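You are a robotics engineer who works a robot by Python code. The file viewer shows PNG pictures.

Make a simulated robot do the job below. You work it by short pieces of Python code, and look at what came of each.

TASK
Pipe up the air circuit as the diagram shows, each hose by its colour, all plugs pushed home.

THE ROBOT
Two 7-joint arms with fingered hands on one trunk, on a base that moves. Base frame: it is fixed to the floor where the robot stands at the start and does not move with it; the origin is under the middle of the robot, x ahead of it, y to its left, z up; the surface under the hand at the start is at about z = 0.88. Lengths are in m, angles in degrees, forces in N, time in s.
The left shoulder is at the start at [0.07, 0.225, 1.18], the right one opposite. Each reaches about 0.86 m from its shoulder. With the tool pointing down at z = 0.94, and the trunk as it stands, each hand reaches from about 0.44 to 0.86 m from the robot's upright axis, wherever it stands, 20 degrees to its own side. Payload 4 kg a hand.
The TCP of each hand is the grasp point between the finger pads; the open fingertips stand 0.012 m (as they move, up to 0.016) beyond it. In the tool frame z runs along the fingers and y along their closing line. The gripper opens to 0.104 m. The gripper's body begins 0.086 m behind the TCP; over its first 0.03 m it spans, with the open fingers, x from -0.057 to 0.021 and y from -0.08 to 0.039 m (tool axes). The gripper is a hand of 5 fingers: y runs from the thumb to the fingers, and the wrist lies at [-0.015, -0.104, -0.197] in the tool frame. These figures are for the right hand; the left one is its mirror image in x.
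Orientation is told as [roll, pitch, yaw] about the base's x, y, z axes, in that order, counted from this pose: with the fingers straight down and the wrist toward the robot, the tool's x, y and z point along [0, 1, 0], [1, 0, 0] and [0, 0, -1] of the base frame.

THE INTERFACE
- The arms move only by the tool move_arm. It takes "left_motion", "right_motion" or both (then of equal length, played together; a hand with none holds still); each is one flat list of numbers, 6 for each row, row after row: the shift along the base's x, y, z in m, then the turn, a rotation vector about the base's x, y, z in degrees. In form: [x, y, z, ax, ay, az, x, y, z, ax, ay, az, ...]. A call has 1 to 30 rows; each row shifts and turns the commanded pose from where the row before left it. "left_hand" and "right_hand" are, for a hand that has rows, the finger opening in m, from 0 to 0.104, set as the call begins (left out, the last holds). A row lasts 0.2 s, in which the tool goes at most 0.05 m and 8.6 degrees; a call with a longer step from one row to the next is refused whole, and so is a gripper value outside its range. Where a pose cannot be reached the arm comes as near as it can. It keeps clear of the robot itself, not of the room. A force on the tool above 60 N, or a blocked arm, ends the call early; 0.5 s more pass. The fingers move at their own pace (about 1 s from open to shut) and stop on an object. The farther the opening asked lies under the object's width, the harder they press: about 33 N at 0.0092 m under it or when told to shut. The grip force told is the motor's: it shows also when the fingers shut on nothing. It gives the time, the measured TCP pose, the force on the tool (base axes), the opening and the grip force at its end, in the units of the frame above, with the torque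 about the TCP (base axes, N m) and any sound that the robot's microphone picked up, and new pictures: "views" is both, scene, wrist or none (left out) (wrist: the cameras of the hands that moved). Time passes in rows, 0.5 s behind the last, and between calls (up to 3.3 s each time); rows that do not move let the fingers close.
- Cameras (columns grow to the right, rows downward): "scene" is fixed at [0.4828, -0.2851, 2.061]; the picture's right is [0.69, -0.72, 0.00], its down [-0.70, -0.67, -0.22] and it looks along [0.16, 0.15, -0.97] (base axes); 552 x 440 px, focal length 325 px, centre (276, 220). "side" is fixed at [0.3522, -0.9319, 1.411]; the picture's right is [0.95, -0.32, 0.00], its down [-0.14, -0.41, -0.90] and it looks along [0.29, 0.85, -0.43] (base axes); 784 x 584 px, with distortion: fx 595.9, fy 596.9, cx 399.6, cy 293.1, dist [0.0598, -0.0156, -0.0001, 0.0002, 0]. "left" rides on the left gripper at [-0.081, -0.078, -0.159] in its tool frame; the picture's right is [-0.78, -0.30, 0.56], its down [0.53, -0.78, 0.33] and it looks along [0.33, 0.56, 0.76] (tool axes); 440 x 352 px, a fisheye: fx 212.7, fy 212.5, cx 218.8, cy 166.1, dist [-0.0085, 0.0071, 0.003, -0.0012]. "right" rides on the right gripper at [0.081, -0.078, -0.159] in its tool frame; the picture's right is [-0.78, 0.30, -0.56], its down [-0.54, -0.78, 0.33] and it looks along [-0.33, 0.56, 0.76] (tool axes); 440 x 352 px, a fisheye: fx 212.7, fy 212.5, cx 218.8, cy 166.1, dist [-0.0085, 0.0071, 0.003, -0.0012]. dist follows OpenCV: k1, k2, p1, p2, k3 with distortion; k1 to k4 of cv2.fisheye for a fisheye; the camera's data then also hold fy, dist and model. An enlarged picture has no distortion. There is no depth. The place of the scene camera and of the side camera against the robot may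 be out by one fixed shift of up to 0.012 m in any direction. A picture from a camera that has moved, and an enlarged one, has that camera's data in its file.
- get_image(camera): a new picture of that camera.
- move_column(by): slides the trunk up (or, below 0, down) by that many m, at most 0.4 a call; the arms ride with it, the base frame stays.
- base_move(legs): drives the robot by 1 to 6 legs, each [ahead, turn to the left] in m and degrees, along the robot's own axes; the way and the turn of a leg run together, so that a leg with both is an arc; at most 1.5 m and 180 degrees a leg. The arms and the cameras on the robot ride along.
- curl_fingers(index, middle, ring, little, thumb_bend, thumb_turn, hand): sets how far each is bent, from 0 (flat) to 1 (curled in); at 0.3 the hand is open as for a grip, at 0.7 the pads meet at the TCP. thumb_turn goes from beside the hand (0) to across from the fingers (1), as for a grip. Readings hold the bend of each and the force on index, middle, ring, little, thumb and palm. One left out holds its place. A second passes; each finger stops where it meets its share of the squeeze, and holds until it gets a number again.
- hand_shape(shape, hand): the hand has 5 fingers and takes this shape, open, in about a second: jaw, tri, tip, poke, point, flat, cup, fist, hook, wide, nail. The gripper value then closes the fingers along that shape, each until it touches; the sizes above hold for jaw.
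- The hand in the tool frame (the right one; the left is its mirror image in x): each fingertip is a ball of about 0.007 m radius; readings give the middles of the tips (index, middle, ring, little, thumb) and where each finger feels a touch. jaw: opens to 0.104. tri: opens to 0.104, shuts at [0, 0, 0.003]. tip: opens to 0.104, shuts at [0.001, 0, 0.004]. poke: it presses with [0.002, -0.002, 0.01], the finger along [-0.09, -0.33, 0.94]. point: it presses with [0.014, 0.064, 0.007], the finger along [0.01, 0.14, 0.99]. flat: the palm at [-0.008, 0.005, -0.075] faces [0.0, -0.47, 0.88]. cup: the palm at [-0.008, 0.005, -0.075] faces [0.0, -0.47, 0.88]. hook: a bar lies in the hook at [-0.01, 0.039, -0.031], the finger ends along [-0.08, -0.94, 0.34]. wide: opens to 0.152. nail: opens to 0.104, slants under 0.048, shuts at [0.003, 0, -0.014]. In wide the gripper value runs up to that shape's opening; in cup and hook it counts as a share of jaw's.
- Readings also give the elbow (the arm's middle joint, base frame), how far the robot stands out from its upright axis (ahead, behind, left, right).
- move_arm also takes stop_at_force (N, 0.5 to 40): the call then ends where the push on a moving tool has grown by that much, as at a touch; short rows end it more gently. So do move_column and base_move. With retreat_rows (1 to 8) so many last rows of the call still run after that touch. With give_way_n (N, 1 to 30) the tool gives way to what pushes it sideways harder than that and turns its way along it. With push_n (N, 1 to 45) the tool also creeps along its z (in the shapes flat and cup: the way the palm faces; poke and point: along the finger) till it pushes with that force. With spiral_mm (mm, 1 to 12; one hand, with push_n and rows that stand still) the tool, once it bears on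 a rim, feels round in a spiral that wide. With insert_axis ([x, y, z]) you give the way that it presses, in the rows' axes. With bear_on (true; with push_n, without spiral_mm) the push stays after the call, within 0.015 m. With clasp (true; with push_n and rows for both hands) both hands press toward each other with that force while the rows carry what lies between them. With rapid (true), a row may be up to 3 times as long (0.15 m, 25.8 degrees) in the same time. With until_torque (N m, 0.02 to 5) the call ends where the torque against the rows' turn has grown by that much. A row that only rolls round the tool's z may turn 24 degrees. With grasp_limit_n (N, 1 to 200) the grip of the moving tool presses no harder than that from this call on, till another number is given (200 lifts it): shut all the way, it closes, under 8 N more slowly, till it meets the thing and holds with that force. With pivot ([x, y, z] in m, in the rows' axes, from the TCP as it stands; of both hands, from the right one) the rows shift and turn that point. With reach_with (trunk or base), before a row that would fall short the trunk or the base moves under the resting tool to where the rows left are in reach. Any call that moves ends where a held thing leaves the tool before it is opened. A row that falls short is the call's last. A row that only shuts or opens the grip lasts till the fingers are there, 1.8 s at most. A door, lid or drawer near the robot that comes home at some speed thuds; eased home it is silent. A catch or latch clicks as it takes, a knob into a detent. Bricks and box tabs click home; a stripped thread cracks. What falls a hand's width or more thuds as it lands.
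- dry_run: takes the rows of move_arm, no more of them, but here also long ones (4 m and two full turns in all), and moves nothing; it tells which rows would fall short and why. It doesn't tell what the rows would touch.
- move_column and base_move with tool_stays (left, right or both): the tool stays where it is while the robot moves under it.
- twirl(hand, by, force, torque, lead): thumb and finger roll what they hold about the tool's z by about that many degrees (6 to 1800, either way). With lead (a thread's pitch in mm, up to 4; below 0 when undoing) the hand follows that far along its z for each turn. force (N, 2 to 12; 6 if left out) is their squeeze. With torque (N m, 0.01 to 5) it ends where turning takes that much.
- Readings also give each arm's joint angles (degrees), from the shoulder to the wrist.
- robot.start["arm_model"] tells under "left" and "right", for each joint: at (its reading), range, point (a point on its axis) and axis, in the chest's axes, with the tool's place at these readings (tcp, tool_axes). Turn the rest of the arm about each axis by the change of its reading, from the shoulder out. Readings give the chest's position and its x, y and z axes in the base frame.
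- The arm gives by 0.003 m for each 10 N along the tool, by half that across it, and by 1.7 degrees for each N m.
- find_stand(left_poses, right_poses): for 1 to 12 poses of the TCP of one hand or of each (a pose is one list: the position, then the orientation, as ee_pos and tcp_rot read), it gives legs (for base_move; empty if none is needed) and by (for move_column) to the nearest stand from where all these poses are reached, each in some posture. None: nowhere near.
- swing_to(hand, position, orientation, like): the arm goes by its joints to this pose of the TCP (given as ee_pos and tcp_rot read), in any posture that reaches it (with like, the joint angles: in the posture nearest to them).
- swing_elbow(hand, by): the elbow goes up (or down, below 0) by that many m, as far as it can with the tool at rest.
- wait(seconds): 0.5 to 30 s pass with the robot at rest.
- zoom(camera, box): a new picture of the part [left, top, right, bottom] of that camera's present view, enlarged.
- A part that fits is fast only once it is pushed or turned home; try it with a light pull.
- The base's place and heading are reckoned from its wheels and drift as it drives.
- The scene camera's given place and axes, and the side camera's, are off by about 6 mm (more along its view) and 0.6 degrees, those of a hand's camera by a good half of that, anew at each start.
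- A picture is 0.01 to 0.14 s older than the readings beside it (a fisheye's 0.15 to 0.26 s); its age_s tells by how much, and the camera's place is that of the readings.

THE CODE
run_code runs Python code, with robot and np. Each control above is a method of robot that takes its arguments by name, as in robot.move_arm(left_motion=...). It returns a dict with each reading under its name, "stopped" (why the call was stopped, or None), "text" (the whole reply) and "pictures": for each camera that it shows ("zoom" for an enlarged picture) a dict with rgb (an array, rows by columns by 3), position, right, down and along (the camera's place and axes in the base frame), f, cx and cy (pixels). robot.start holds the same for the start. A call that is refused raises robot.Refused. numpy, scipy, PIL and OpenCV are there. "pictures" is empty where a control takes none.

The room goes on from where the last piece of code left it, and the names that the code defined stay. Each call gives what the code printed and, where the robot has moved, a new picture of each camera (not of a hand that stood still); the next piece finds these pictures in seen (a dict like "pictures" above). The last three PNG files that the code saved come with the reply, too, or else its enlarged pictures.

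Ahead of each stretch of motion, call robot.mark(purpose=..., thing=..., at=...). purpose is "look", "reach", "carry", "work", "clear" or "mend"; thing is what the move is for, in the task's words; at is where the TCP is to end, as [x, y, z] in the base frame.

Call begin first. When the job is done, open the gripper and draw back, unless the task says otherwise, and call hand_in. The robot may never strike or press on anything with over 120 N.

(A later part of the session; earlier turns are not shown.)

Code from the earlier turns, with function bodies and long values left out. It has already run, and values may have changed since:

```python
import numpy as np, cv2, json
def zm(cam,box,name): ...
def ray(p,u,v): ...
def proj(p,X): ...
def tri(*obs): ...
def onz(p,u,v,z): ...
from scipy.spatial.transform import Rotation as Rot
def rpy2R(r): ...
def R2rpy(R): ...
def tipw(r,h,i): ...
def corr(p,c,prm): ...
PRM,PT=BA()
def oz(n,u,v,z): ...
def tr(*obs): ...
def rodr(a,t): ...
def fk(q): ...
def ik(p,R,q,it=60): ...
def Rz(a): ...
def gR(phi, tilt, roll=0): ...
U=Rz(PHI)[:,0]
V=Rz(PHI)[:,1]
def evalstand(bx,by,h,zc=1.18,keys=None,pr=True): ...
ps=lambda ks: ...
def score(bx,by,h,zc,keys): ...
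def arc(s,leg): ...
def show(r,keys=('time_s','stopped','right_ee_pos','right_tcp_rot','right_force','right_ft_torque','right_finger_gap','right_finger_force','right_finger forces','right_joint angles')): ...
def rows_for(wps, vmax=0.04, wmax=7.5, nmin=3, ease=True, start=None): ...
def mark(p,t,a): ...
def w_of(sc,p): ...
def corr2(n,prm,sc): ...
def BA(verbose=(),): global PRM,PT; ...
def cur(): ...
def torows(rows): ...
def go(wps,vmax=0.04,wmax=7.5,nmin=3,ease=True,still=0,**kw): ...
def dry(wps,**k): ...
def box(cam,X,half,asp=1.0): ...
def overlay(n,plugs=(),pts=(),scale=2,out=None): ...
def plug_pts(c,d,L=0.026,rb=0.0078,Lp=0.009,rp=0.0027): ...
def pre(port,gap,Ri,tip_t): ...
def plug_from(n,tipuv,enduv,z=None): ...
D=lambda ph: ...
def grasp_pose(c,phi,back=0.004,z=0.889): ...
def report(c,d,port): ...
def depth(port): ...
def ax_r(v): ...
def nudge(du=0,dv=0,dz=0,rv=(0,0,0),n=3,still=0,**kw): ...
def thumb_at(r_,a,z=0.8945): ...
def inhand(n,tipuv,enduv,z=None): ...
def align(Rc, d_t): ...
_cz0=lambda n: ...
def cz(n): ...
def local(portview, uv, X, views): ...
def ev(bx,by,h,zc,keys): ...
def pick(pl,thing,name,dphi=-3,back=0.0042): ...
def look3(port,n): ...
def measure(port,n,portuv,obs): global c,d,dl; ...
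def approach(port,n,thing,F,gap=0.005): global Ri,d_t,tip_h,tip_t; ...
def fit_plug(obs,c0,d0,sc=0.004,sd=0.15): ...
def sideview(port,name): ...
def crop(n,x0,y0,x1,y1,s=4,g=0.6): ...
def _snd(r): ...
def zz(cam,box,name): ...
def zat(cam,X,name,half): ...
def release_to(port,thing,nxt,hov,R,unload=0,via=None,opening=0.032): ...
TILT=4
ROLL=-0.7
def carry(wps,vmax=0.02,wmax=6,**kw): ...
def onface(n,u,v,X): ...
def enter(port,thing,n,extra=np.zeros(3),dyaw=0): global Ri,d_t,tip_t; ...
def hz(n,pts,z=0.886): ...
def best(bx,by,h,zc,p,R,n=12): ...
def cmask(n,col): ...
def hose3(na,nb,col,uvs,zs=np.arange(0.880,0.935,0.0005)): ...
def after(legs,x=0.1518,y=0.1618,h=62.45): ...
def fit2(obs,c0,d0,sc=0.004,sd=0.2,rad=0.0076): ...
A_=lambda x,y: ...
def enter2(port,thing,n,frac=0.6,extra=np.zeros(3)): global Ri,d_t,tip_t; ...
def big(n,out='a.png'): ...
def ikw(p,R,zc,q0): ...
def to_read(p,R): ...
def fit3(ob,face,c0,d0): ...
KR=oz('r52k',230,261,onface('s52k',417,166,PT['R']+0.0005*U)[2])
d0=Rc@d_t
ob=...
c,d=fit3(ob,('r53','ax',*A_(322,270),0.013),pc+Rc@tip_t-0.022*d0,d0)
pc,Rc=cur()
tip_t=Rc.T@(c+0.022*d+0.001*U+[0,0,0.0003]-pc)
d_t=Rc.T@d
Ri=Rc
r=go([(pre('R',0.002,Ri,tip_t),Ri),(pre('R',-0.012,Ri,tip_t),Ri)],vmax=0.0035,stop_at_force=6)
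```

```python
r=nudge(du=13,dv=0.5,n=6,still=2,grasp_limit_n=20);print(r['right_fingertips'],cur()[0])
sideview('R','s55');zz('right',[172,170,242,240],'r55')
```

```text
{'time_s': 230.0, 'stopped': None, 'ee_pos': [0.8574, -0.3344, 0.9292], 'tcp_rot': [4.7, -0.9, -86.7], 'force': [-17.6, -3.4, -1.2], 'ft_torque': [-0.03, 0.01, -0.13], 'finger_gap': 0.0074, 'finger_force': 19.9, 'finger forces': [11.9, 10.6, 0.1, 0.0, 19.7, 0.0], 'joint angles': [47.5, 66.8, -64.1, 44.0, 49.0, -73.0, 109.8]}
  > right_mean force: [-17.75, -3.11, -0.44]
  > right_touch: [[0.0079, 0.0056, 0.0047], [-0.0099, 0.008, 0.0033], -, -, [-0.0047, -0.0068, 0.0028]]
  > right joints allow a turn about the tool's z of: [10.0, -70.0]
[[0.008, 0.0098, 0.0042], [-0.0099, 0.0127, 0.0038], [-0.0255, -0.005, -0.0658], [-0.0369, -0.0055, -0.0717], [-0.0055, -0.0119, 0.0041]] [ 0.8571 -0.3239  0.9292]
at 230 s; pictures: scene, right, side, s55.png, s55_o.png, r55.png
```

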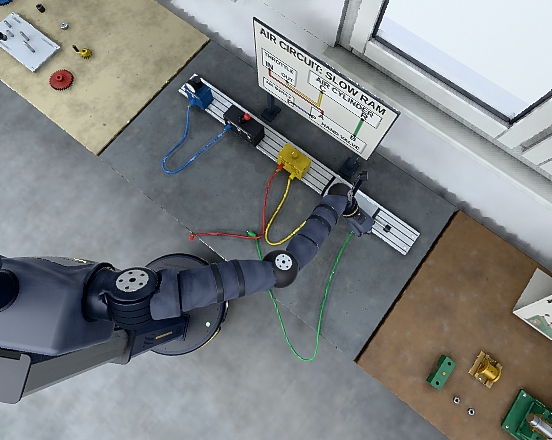

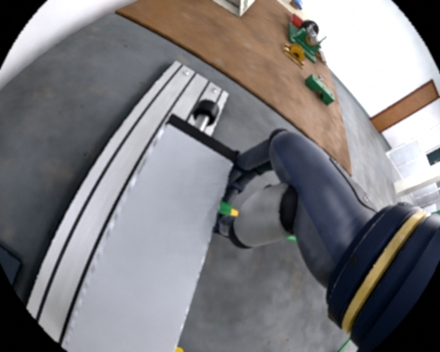

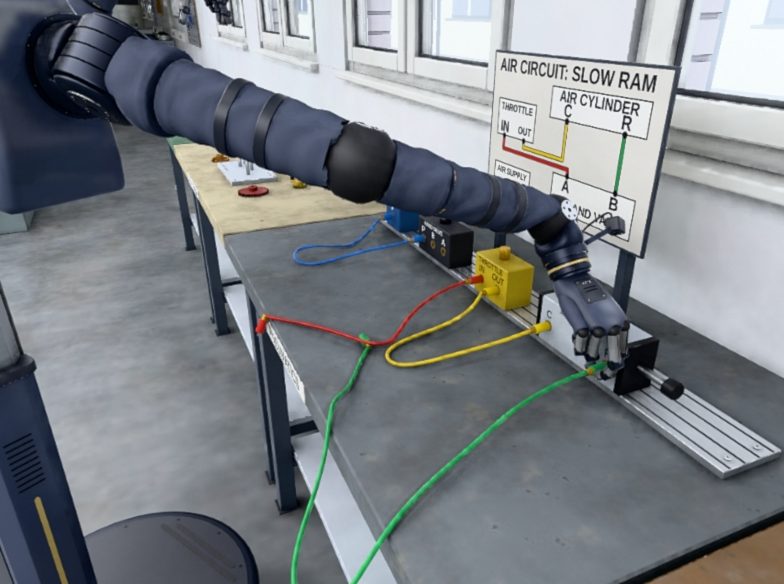

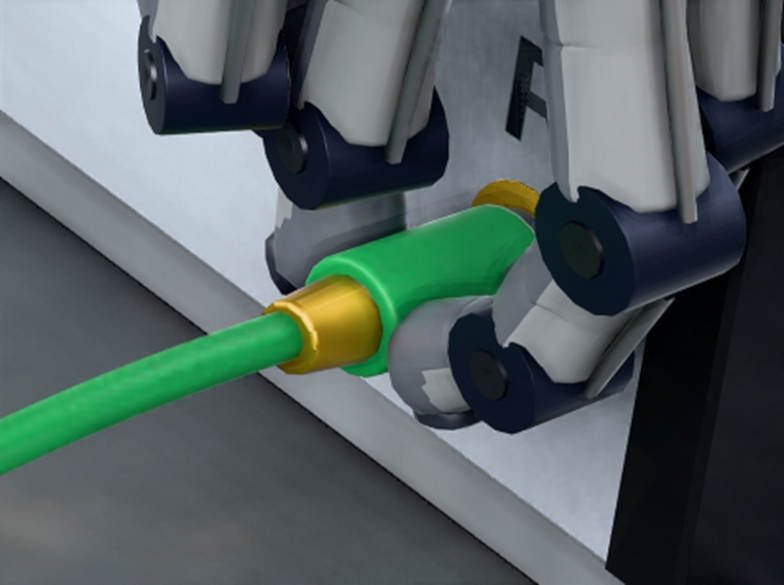

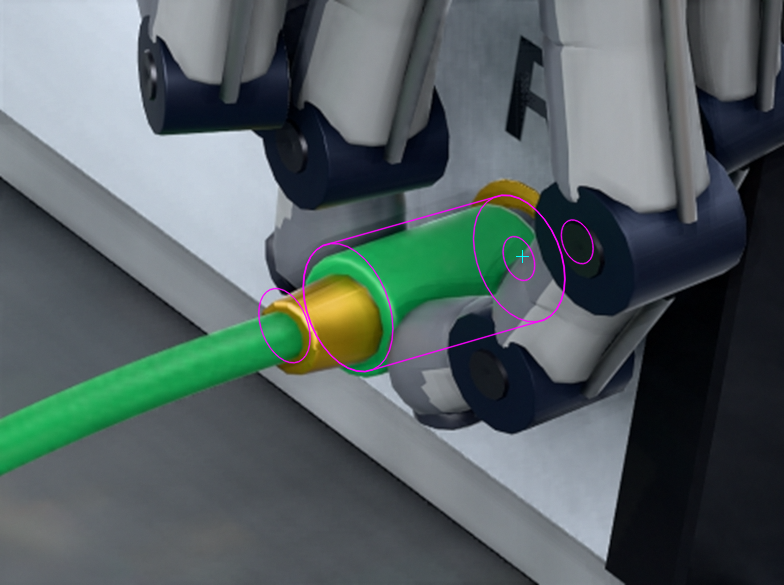

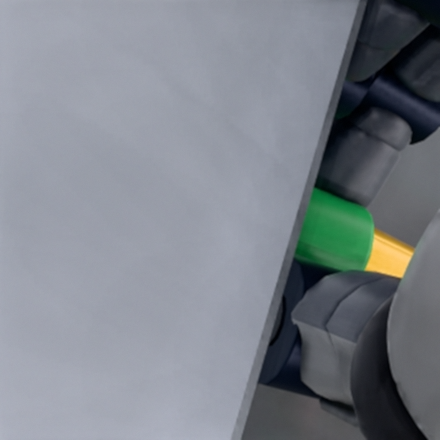

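```python
r=nudge(du=2,dv=4.5,dz=0.5,n=4,still=2);print(r['right_fingertips'],cur()[0])
sideview('R','s56');zz('right',[172,170,242,240],'r56')
```

```text
{'time_s': 231.2, 'stopped': None, 'ee_pos': [0.8565, -0.3346, 0.9306], 'tcp_rot': [4.7, -0.9, -87.0], 'force': [-19.2, -5.7, -0.5], 'ft_torque': [0.03, 0.01, -0.2], 'finger_gap': 0.0075, 'finger_force': 20.3, 'finger forces': [13.5, 10.9, 0.0, 0.0, 18.5, 0.0], 'joint angles': [47.7, 66.4, -64.1, 43.8, 48.6, -73.5, 110.1]}
  > right_mean force: [-18.73, -6.29, -0.35]
  > right_touch: [[0.0074, 0.0066, 0.0033], [-0.0107, 0.0088, 0.0045], -, -, [-0.005, -0.0079, 0.0033]]
  > right joints allow a turn about the tool's z of: [10.0, -70.0]
[[0.0078, 0.0109, 0.0049], [-0.0099, 0.0127, 0.0038], [-0.0255, -0.005, -0.0658], [-0.0369, -0.0055, -0.0717], [-0.0056, -0.0111, 0.0026]] [ 0.8562 -0.3241  0.9306]
at 231 s; pictures: scene, side, s56.png, s56_o.png, r56.png
```

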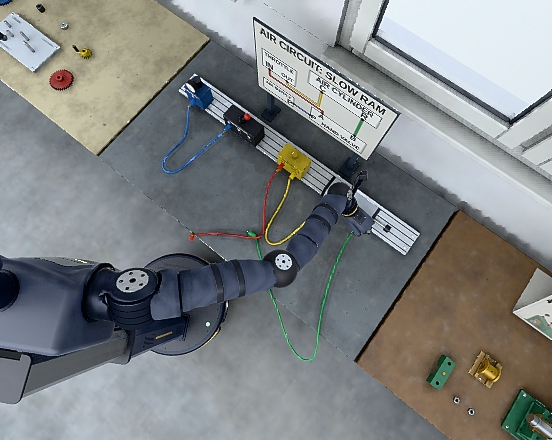

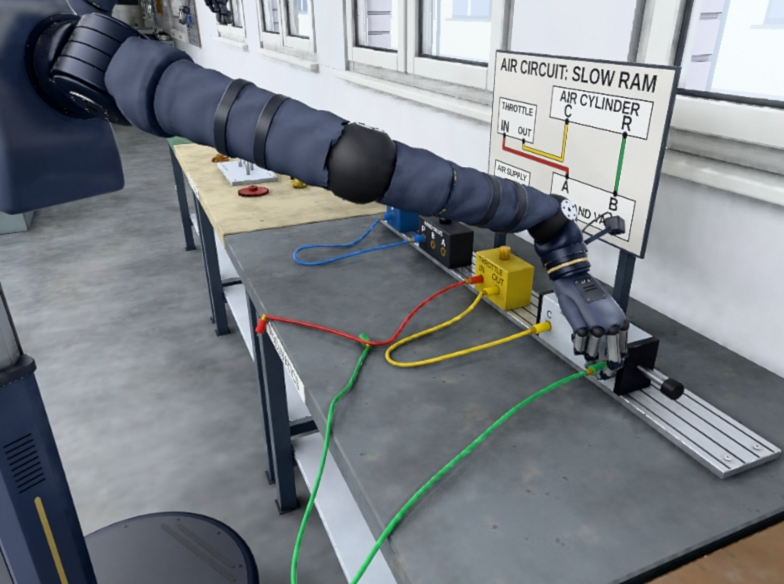

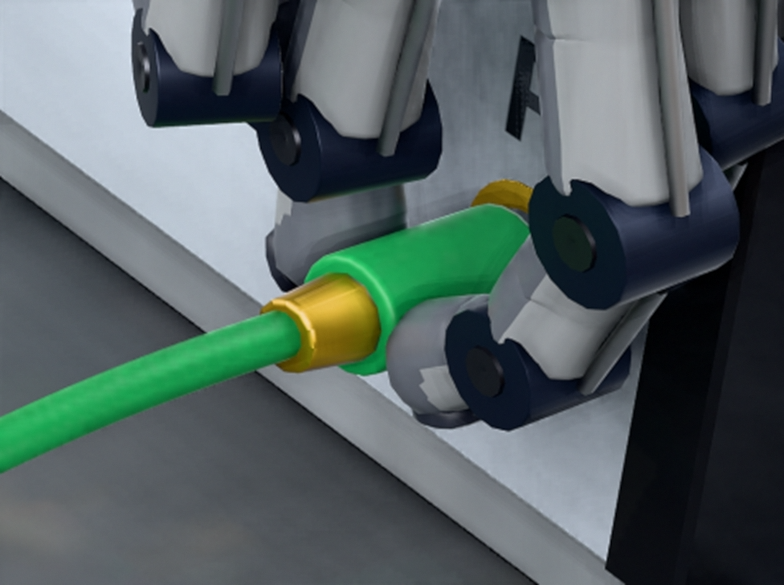

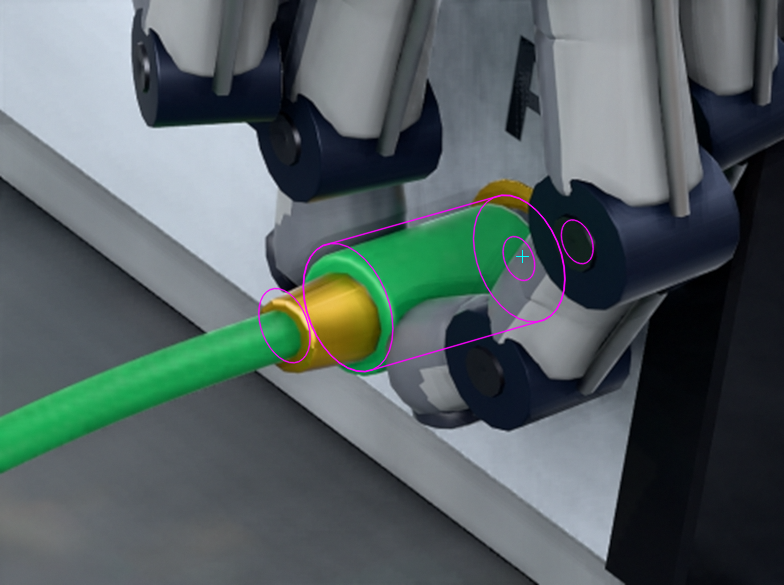

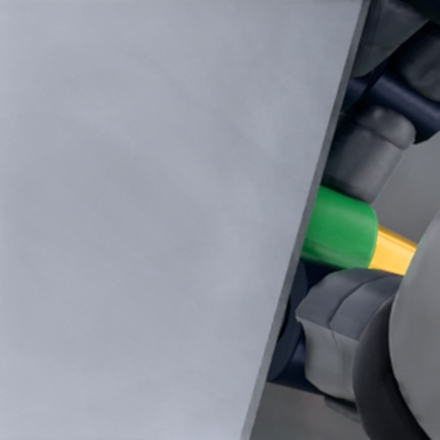

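```python
r=nudge(du=1,dv=4.5,rv=(0,0,-6),n=5,still=2);print(r['right_fingertips'],cur()[0])
sideview('R','s57');zz('right',[172,170,242,240],'r57')
```

```text
{'time_s': 232.7, 'stopped': None, 'ee_pos': [0.8593, -0.3302, 0.9308], 'tcp_rot': [4.7, -0.6, -93.3], 'force': [-15.4, -7.3, -0.9], 'ft_torque': [-0.03, 0.03, -0.25], 'finger_gap': 0.0082, 'finger_force': 20.2, 'finger forces': [15.8, 12.7, 0.0, 0.1, 17.9, 0.0], 'joint angles': [50.5, 62.8, -63.4, 37.7, 47.7, -76.9, 112.0]}
  > right_mean force: [-15.68, -8.29, -0.78]
  > right_touch: [[0.0094, 0.0098, 0.0048], [-0.0078, 0.0108, 0.003], -, -, [-0.004, -0.0051, 0.0032]]
  > right joints allow a turn about the tool's z of: [10.0, -80.0]
  > heard: snap
[[0.009, 0.0126, 0.0037], [-0.0077, 0.0144, 0.0061], [-0.0255, -0.005, -0.0658], [-0.0369, -0.0055, -0.0717], [-0.0037, -0.0088, 0.0014]] [ 0.859  -0.3197  0.9308]
at 233 s; pictures: scene, right, side, s57.png, s57_o.png, r57.png
```

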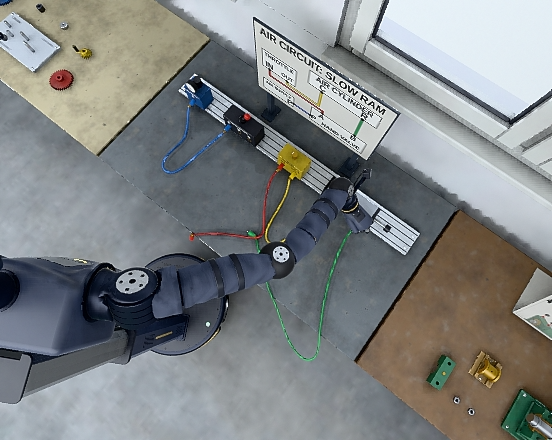

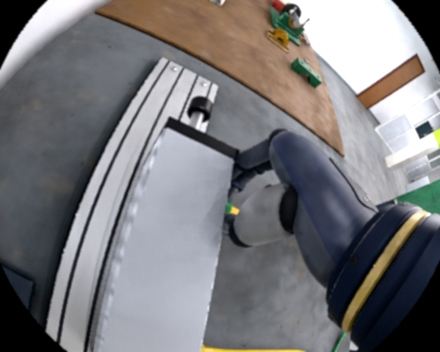

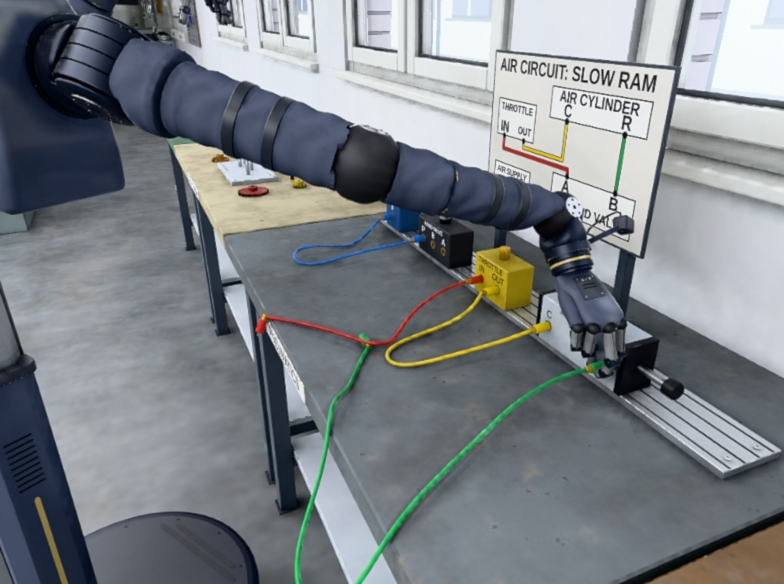

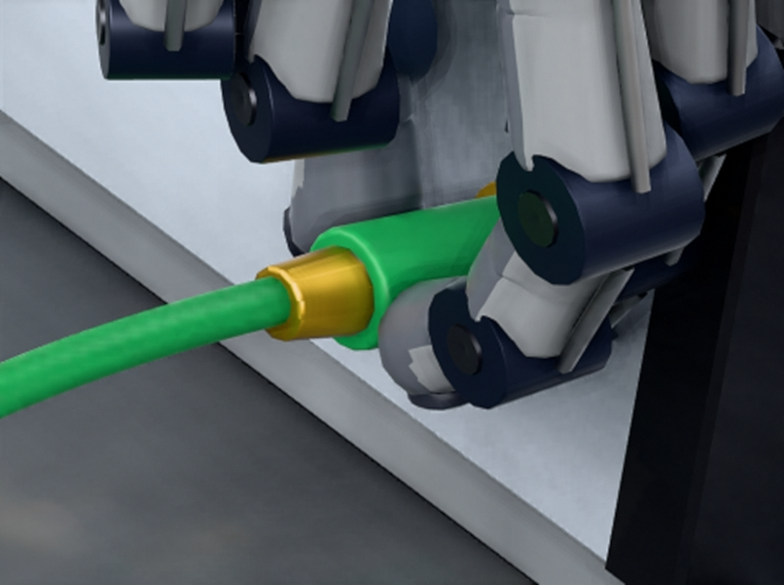

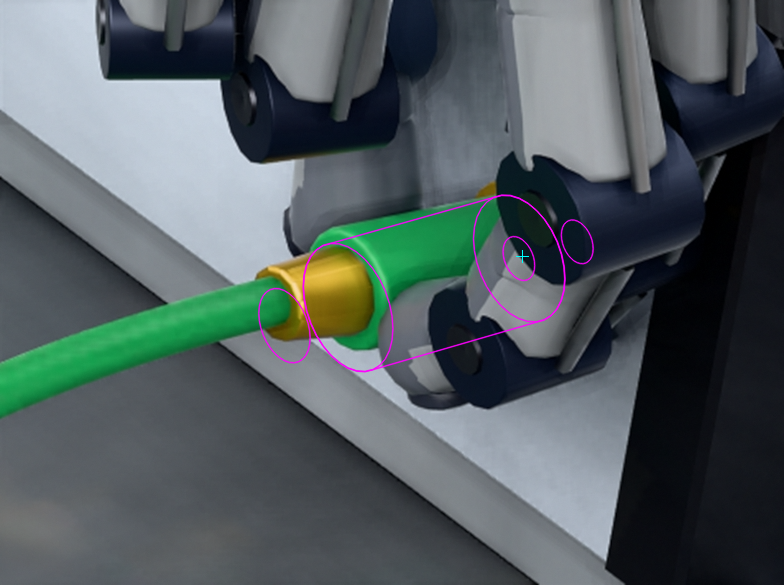

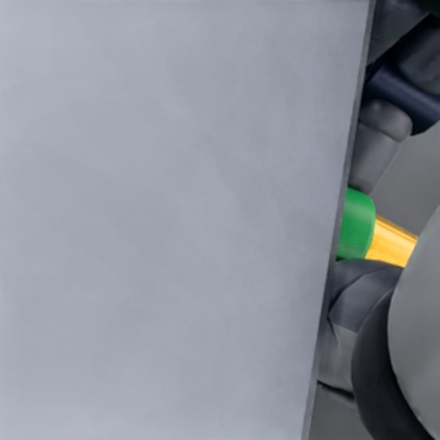

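```python
zz('side',[335,315,405,367],'e2');zat('scene',np.array([0.51,0.0,0.89]),'e4',32);zz('side',[245,300,345,375],'e1')
```

```text
at 233 s; pictures: e2.png, e4.png, e1.png
```

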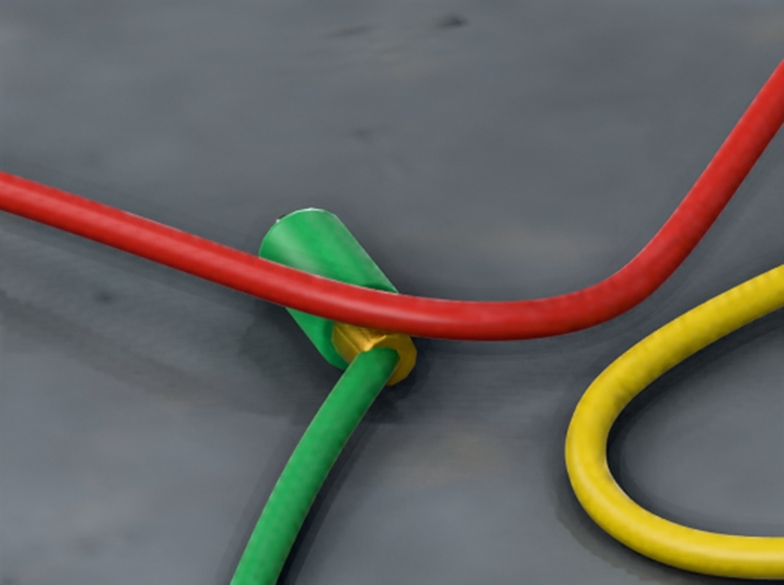

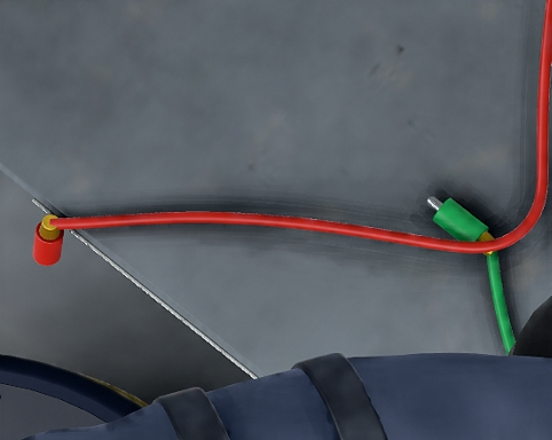

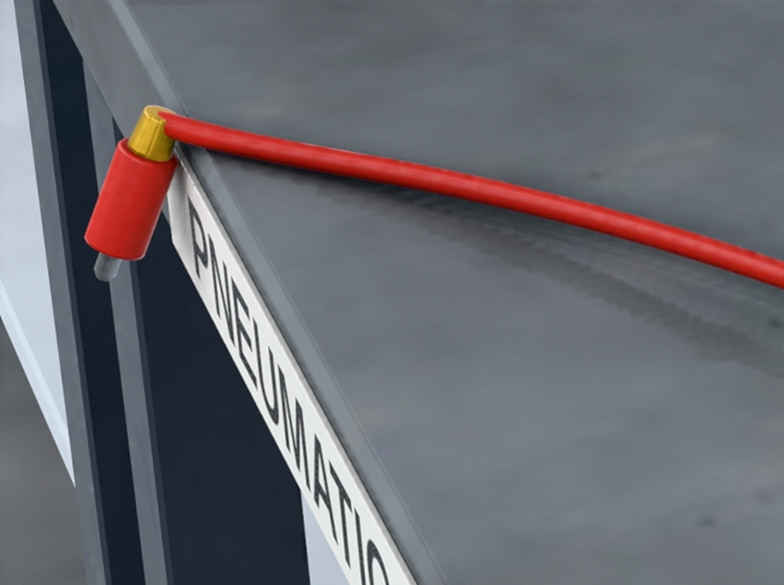

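```python
RH=hose3('e4','e1','r',[(80,222),(120,220),(160,218),(200,217),(240,219),(280,222)],zs=np.arange(0.880,0.91,0.0005))
HP_=RH[2].copy();tng=RH[1]-RH[3];phh=np.degrees(np.arctan2(tng[1],tng[0]));print(phh)
HP_[2]=0.8912;RHs=gR(phh-3,TILT,ROLL)
pc,Rc=cur()
w=[(pc-0.016*U+[0,0,0.022],Rc),(np.array([0.75,-0.25,0.975]),gR(30,TILT,ROLL)),(np.array([0.58,-0.06,0.96]),gR(100,TILT,ROLL)),(HP_+[0,0,0.025],RHs)]
dry(w+[(HP_,RHs)],vmax=0.045)
```

```text
(80, 222) [0.4385 0.0762 0.883 ] 12.2
(120, 220) [0.4539 0.0614 0.884 ] 12.1
(160, 218) [0.4693 0.0465 0.885 ] 12.1
(200, 217) [0.4843 0.0312 0.8865] 12.2
(240, 219) [0.4981 0.0148 0.888 ] 12.3
(280, 222) [ 0.5115 -0.0022  0.89  ] 12.7
135.20334091408185
rows 22
every row is in reach
right fingertips at the last pose, as now bent (base frame): [[0.481, 0.061, 0.887], [0.494, 0.05, 0.885], [0.494, 0.02, 0.954], [0.503, 0.011, 0.958], [0.474, 0.037, 0.888]]
at 233 s; pictures: scene, side
```

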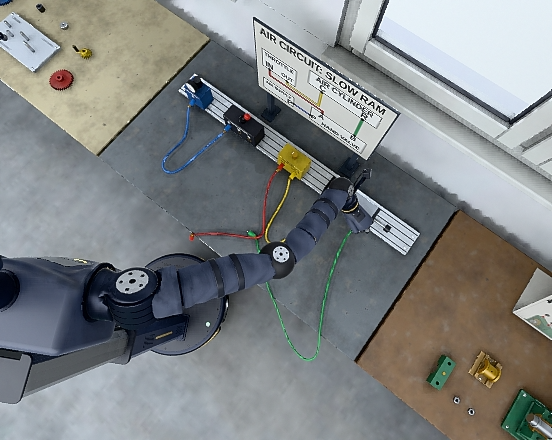

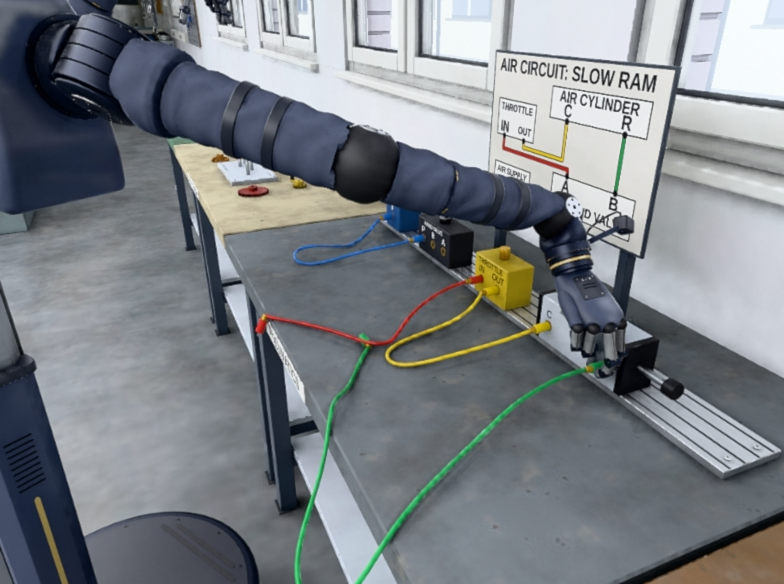

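```python
HP_=np.array([0.488,0.027,0.8908]);RHs=gR(129,TILT,ROLL)
pc,Rc=cur()
mark('clear','green hose plug at cylinder R',pc-0.02*U+[0,0,0.025])
r=nudge(du=-9,dv=-6,n=2,right_hand=0.026)
pc,Rc=cur()
mark('reach','red hose',HP_)
w=[(pc-0.016*U+[0,0,0.024],Rc),(np.array([0.75,-0.25,0.975]),gR(30,TILT,ROLL)),(np.array([0.59,-0.07,0.96]),gR(98,TILT,ROLL)),(HP_+[0,0,0.025],RHs)]
r=go(w,vmax=0.045)
zz('right',[152,160,242,250],'rw');zat('side',HP_+[0,0,0.01],'sw',30);zat('side',PT['R']-0.008*U,'zR',20)
```

```text
{'time_s': 233.6, 'stopped': None, 'ee_pos': [0.8593, -0.328, 0.9294], 'tcp_rot': [5.2, -0.3, -92.4], 'force': [-1.7, 1.2, 0.4], 'ft_torque': [0.02, 0.0, -0.01], 'finger_gap': 0.0223, 'finger_force': 0.0, 'finger forces': [0.9, 0.1, 0.1, 0.1, 0.0, 0.0], 'joint angles': [48.9, 64.7, -62.9, 41.2, 48.5, -76.5, 113.1]}
  > right_touch: [[0.015, 0.0183, 0.0042], -, -, -, -]
  > right joints allow a turn about the tool's z of: [10.0, -80.0]
rows 21
{'time_s': 238.3, 'stopped': None, 'ee_pos': [0.4886, 0.0187, 0.9163], 'tcp_rot': [3.6, -0.7, 38.8], 'force': [-0.3, -0.3, 0.3], 'ft_torque': [0.07, -0.03, 0.02], 'finger_gap': 0.0278, 'finger_force': 0.0, 'finger forces': [0.0, 0.0, 0.1, 0.0, 0.1, 0.0], 'joint angles': [22.8, 84.1, -82.7, 138.6, -9.7, -49.2, 93.7]}
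  > right joints allow a turn about the tool's z of: [100.0, -30.0]
  world [0.4875 0.0284 0.9163] err mm [-0.5  1.4  0.5]
at 238 s; pictures: scene, right, left, side, rw.png, sw.png, zR.png
```

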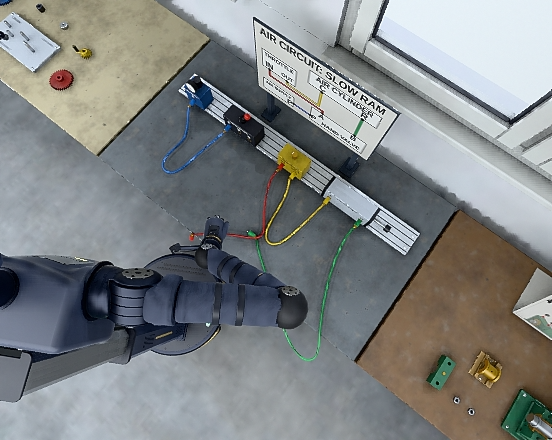

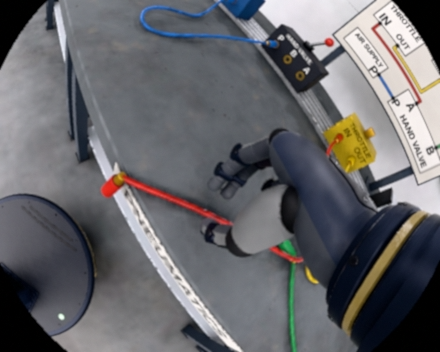

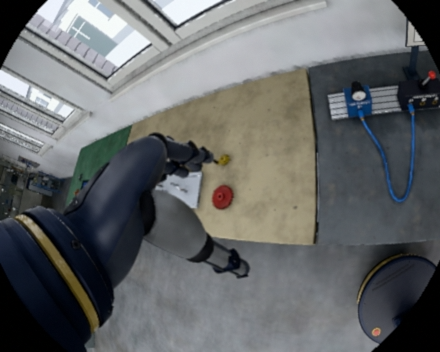

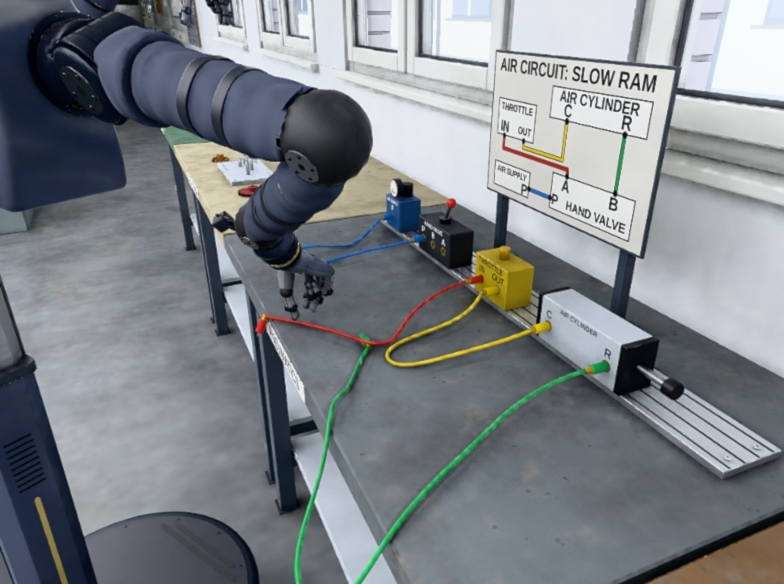

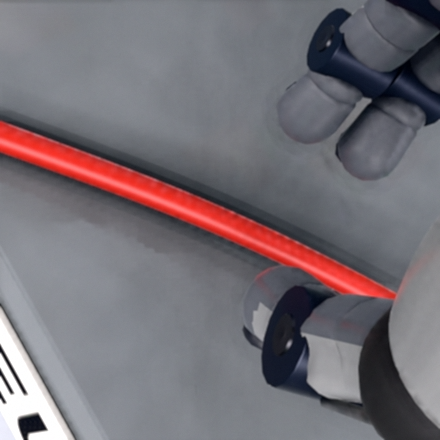

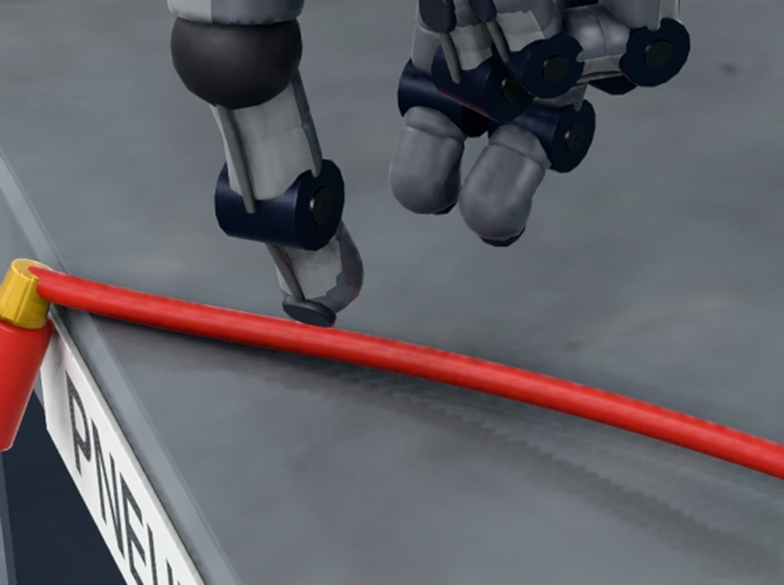

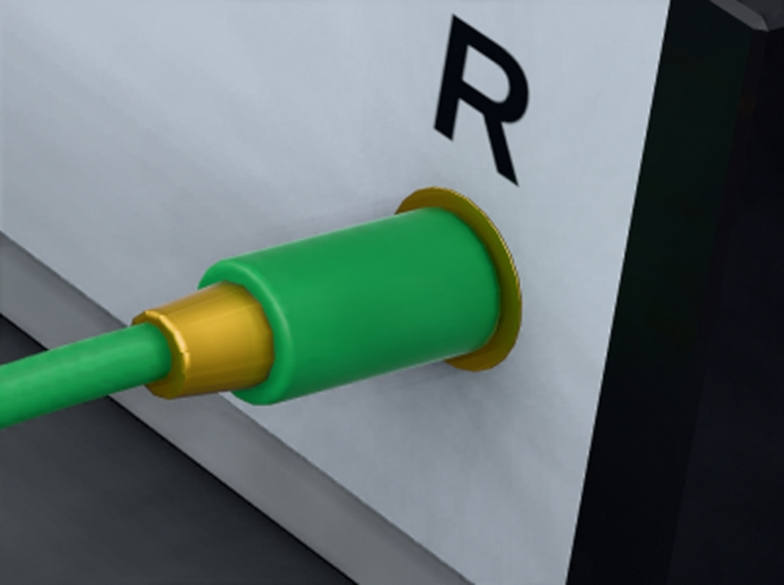

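```python
a=oz('rw',200,213,0.8865);b=oz('rw',300,260,0.8878);t_=(a-b)*[1,1,0];t_/=np.linalg.norm(t_);print(a,b,np.degrees(np.arctan2(t_[1],t_[0])))
p=a+t_*((HP_-a)@t_);p[2]=0.8905;print(p)
r=go([(p+[0,0,0.009],RHs),(p,RHs)],vmax=0.008,stop_at_force=2.5)
r=show(robot.move_arm(right_motion=torows([0,0,-0.0006,0,0,0])+[0.]*6*3,right_hand=0.0,grasp_limit_n=8));print(r['right_fingertips'],cur()[0])
zz('right',[172,170,242,240],'rw');zat('side',cur()[0],'sw',20)
```

```text
[0.4766 0.0387 0.8865] [0.4936 0.0193 0.8878] 131.14383633583776
[0.4873 0.0264 0.8905]
rows 6
{'time_s': 240.4, 'stopped': "stopped in row 6 (right hand): the force on the tool changed by as much as was asked; the commanded pose now lies on the row's line, as far along as the tool got", 'ee_pos': [0.4887, 0.0144, 0.8928], 'tcp_rot': [4.3, -0.7, 39.4], 'force': [0.0, 0.4, 1.9], 'ft_torque': [-0.02, 0.0, 0.03], 'finger_gap': 0.0245, 'finger_force': 0.0, 'finger forces': [0.1, 1.3, 0.1, 0.0, 1.0, 0.0], 'joint angles': [20.8, 81.7, -83.3, 134.4, -13.7, -46.9, 96.1]}
  > right_touch: [-, [-0.0125, 0.0178, 0.0118], -, -, [0.0019, -0.0246, 0.0119]]
  > right joints allow a turn about the tool's z of: [100.0, -30.0]
  > stopped in row 6 (right hand): the force on the tool changed by as much as was asked; the commanded pose now lies on the row's line, as far along as the tool got
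  world [0.4877 0.0241 0.8928] err mm [ 0.3 -2.3  2.3]
{'time_s': 241.7, 'stopped': None, 'ee_pos': [0.4886, 0.0153, 0.8919], 'tcp_rot': [4.1, -0.8, 39.3], 'force': [2.0, 0.0, 5.8], 'ft_torque': [-0.05, -0.04, 0.01], 'finger_gap': 0.0, 'finger_force': 0.1, 'finger forces': [0.0, 5.8, 0.0, 0.1, 0.0, 0.1], 'joint angles': [20.7, 81.8, -83.3, 134.5, -14.0, -47.0, 96.2]}
  > right_mean force: [0.51, 0.61, 3.31]
  > right_touch: [-, [-0.0124, 0.0056, 0.0122], -, -, -]
  > right joints allow a turn about the tool's z of: [100.0, -30.0]
[[0.0094, 0.0067, 0.0047], [-0.0092, 0.0075, 0.0047], [-0.025, -0.0072, -0.0558], [-0.0362, -0.0075, -0.0612], [0.001, -0.0102, 0.0036]] [0.4876 0.025  0.8919]
at 242 s; pictures: scene, right, side, rw.png, sw.png
```

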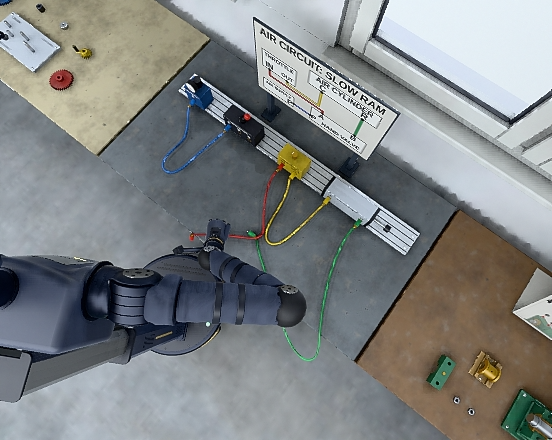

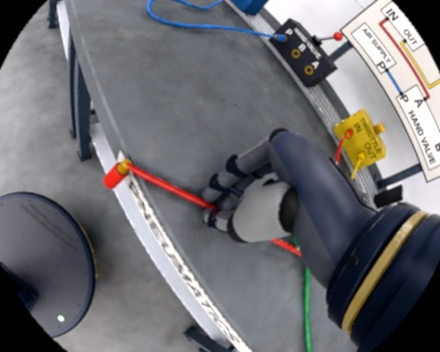

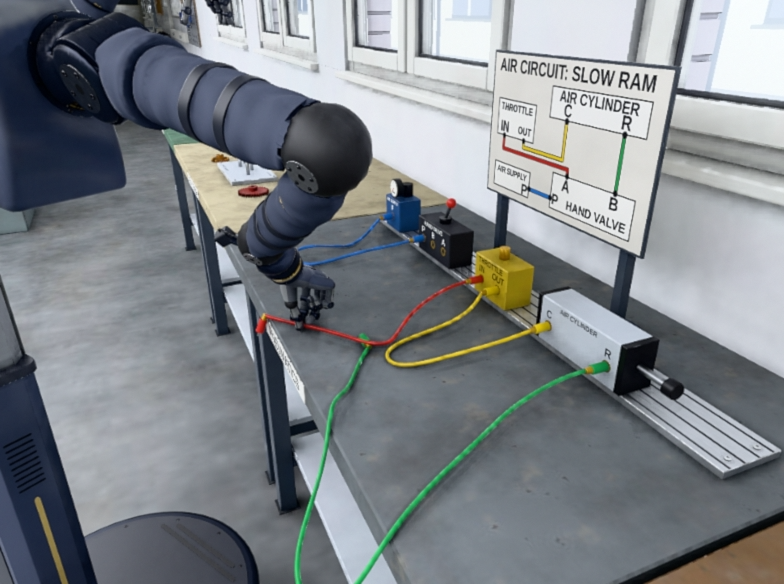

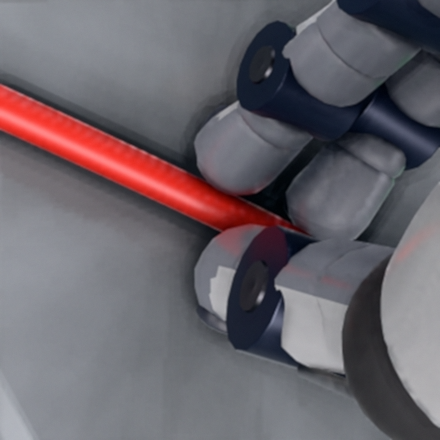

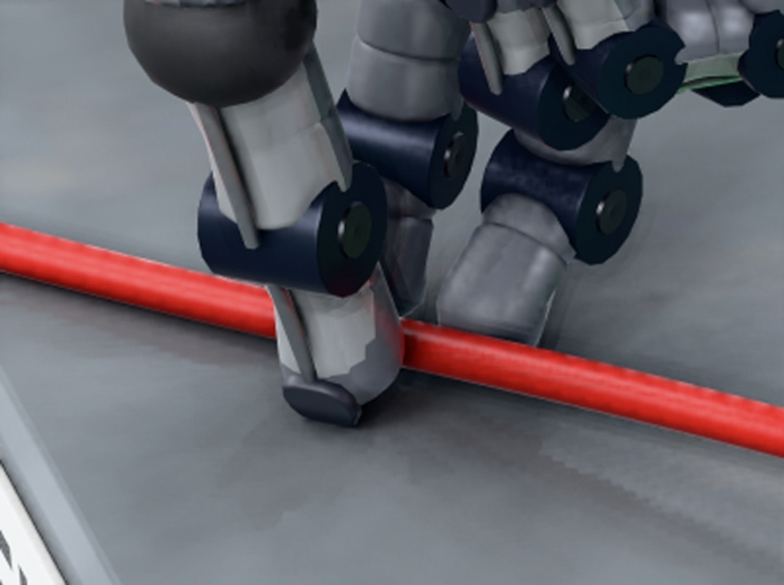

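```python
pc,Rc=cur()
mark('carry','red hose',np.array([0.62,0.09,0.895]))
w=[(pc+[-0.002,0.001,0.03],Rc),(pc+[0.012,0.008,0.062],gR(125,TILT,ROLL)),(np.array([0.555,0.075,0.958]),gR(105,TILT,ROLL))]
dry(w,vmax=0.015)
r=carry(w,vmax=0.014)
zz('side',[250,240,430,375],'sw')
```

```text
rows 12
every row is in reach
right fingertips at the last pose, as now bent (base frame): [[0.559, 0.075, 0.953], [0.565, 0.058, 0.952], [0.556, 0.035, 1.011], [0.557, 0.024, 1.016], [0.546, 0.064, 0.952]]
rows 15
{'time_s': 245.4, 'stopped': None, 'ee_pos': [0.5548, 0.0635, 0.9584], 'tcp_rot': [4.3, -0.7, 14.5], 'force': [0.4, 0.4, 0.5], 'ft_torque': [0.01, 0.01, 0.01], 'finger_gap': 0.0, 'finger_force': 7.9, 'finger forces': [0.0, 0.0, 0.1, 0.0, 0.1, 0.1], 'joint angles': [31.4, 72.6, -71.3, 137.5, 11.7, -74.5, 97.7]}
  > right joints allow a turn about the tool's z of: [80.0, -50.0]
  world [0.5537 0.0733 0.9584] err mm [-1.3 -1.7  0.4] [[0.0093, 0.0066, 0.005], [-0.0085, 0.0067, 0.0052], [-0.025, -0.0037, -0.0643], [-0.0366, -0.0061, -0.0701], [0.001, -0.0102, 0.0036]]
at 246 s; pictures: scene, right, side, sw.png
```

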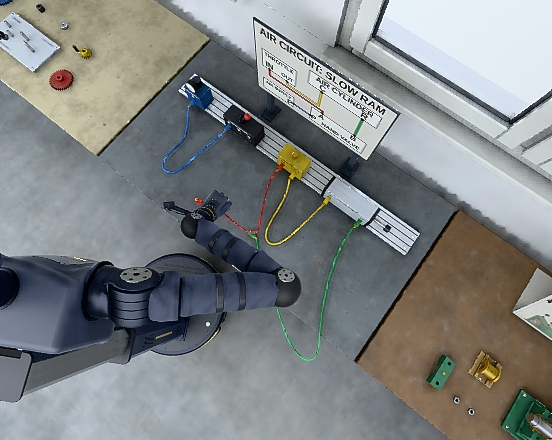

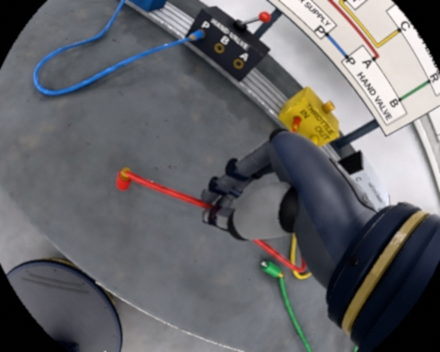

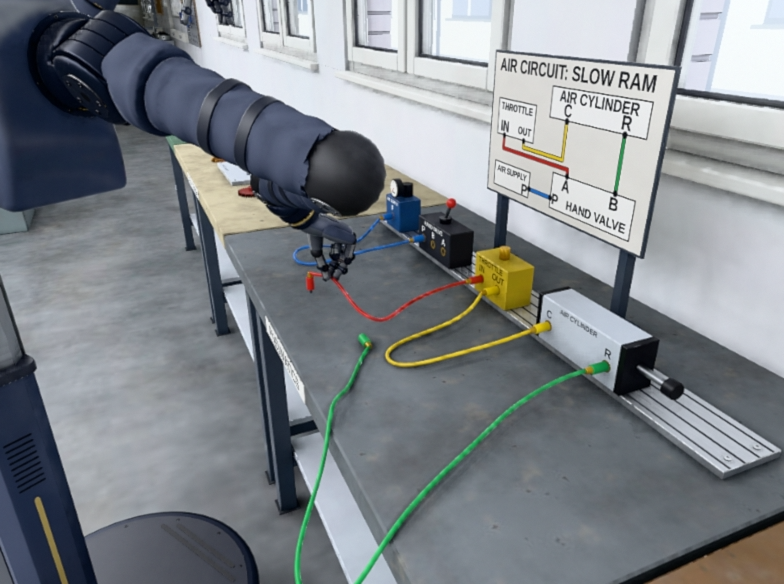

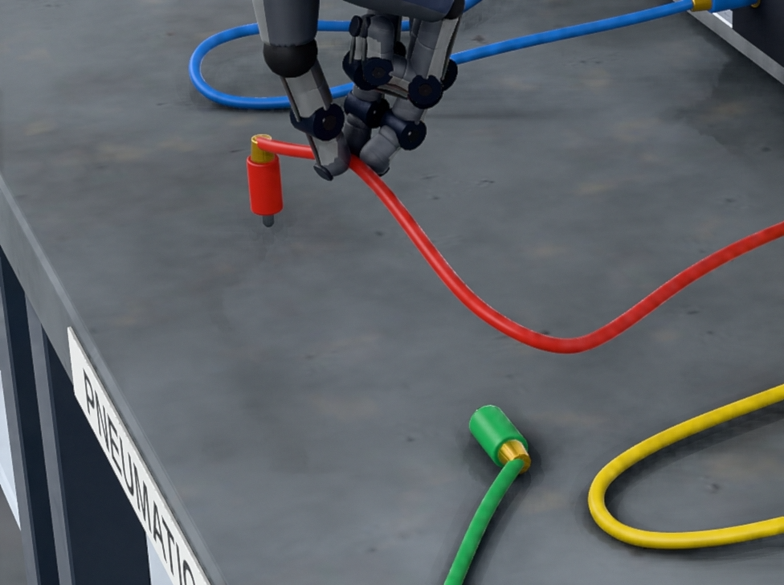

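```python
zz('right',[104,160,144,200],'rw');zat('side',oz('sw',265,180,0.92),'sw2',20)
```

```text
at 248 s; pictures: rw.png, sw2.png
```

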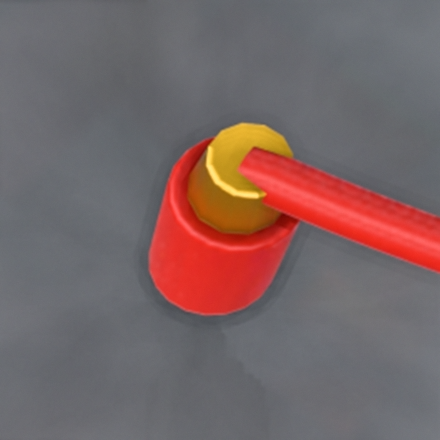

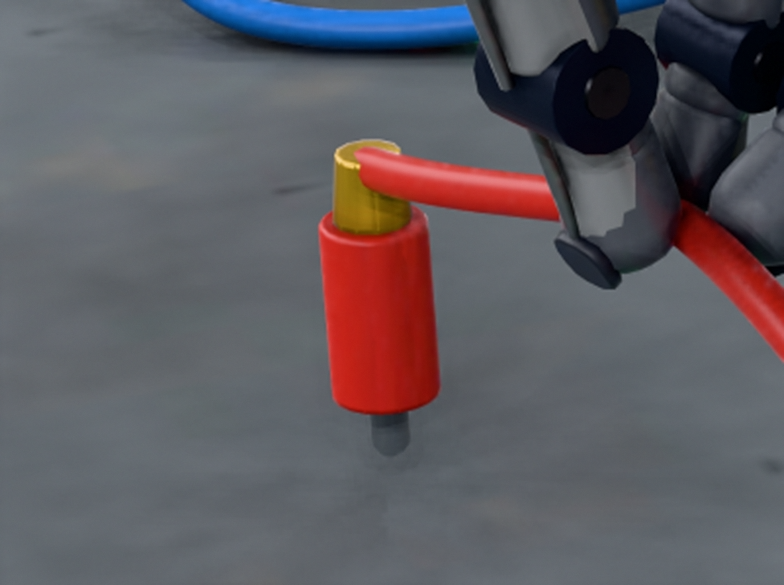

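```python
T_,e_=tr(('rw',250,161),('sw2',367,154));pc,Rc=cur();off=Rc.T@(T_-pc);print(T_,e_,off,T_-pc)
R1=gR(72,TILT,ROLL)
p1=np.array([0.675,0.258,0])-(R1@off)*[1,1,0];p1[2]=pc[2]+(0.880+0.046+0.010-T_[2]);print(p1)
bk=-D(70)
w=[((pc+p1)/2+[0,0,0.006],gR(88,TILT,ROLL)),(p1,R1)]
r=go(w,vmax=0.016,still=1)
zz('side',[290,215,450,335],'sw')
```

```text
[0.5263 0.1563 0.9291] [0.4, 0.4] [ 0.0848 -0.0059  0.0357] [-0.0274  0.083  -0.0293]
[0.6534 0.1735 0.9653]
rows 12
{'time_s': 250.1, 'stopped': None, 'ee_pos': [0.6564, 0.1656, 0.9653], 'tcp_rot': [3.8, -0.4, -17.8], 'force': [0.1, -0.5, 0.0], 'ft_torque': [-0.05, -0.01, 0.0], 'finger_gap': 0.0, 'finger_force': 7.3, 'finger forces': [0.0, 0.0, 0.1, 0.0, 0.0, 0.0], 'joint angles': [45.1, 43.0, -64.8, 109.4, 20.9, -101.7, 107.3]}
  > right joints allow a turn about the tool's z of: [70.0, -270.0]
  world [0.655  0.1756 0.9653] err mm [1.7 2.1 0. ]
at 250 s; pictures: scene, right, side, sw.png
```

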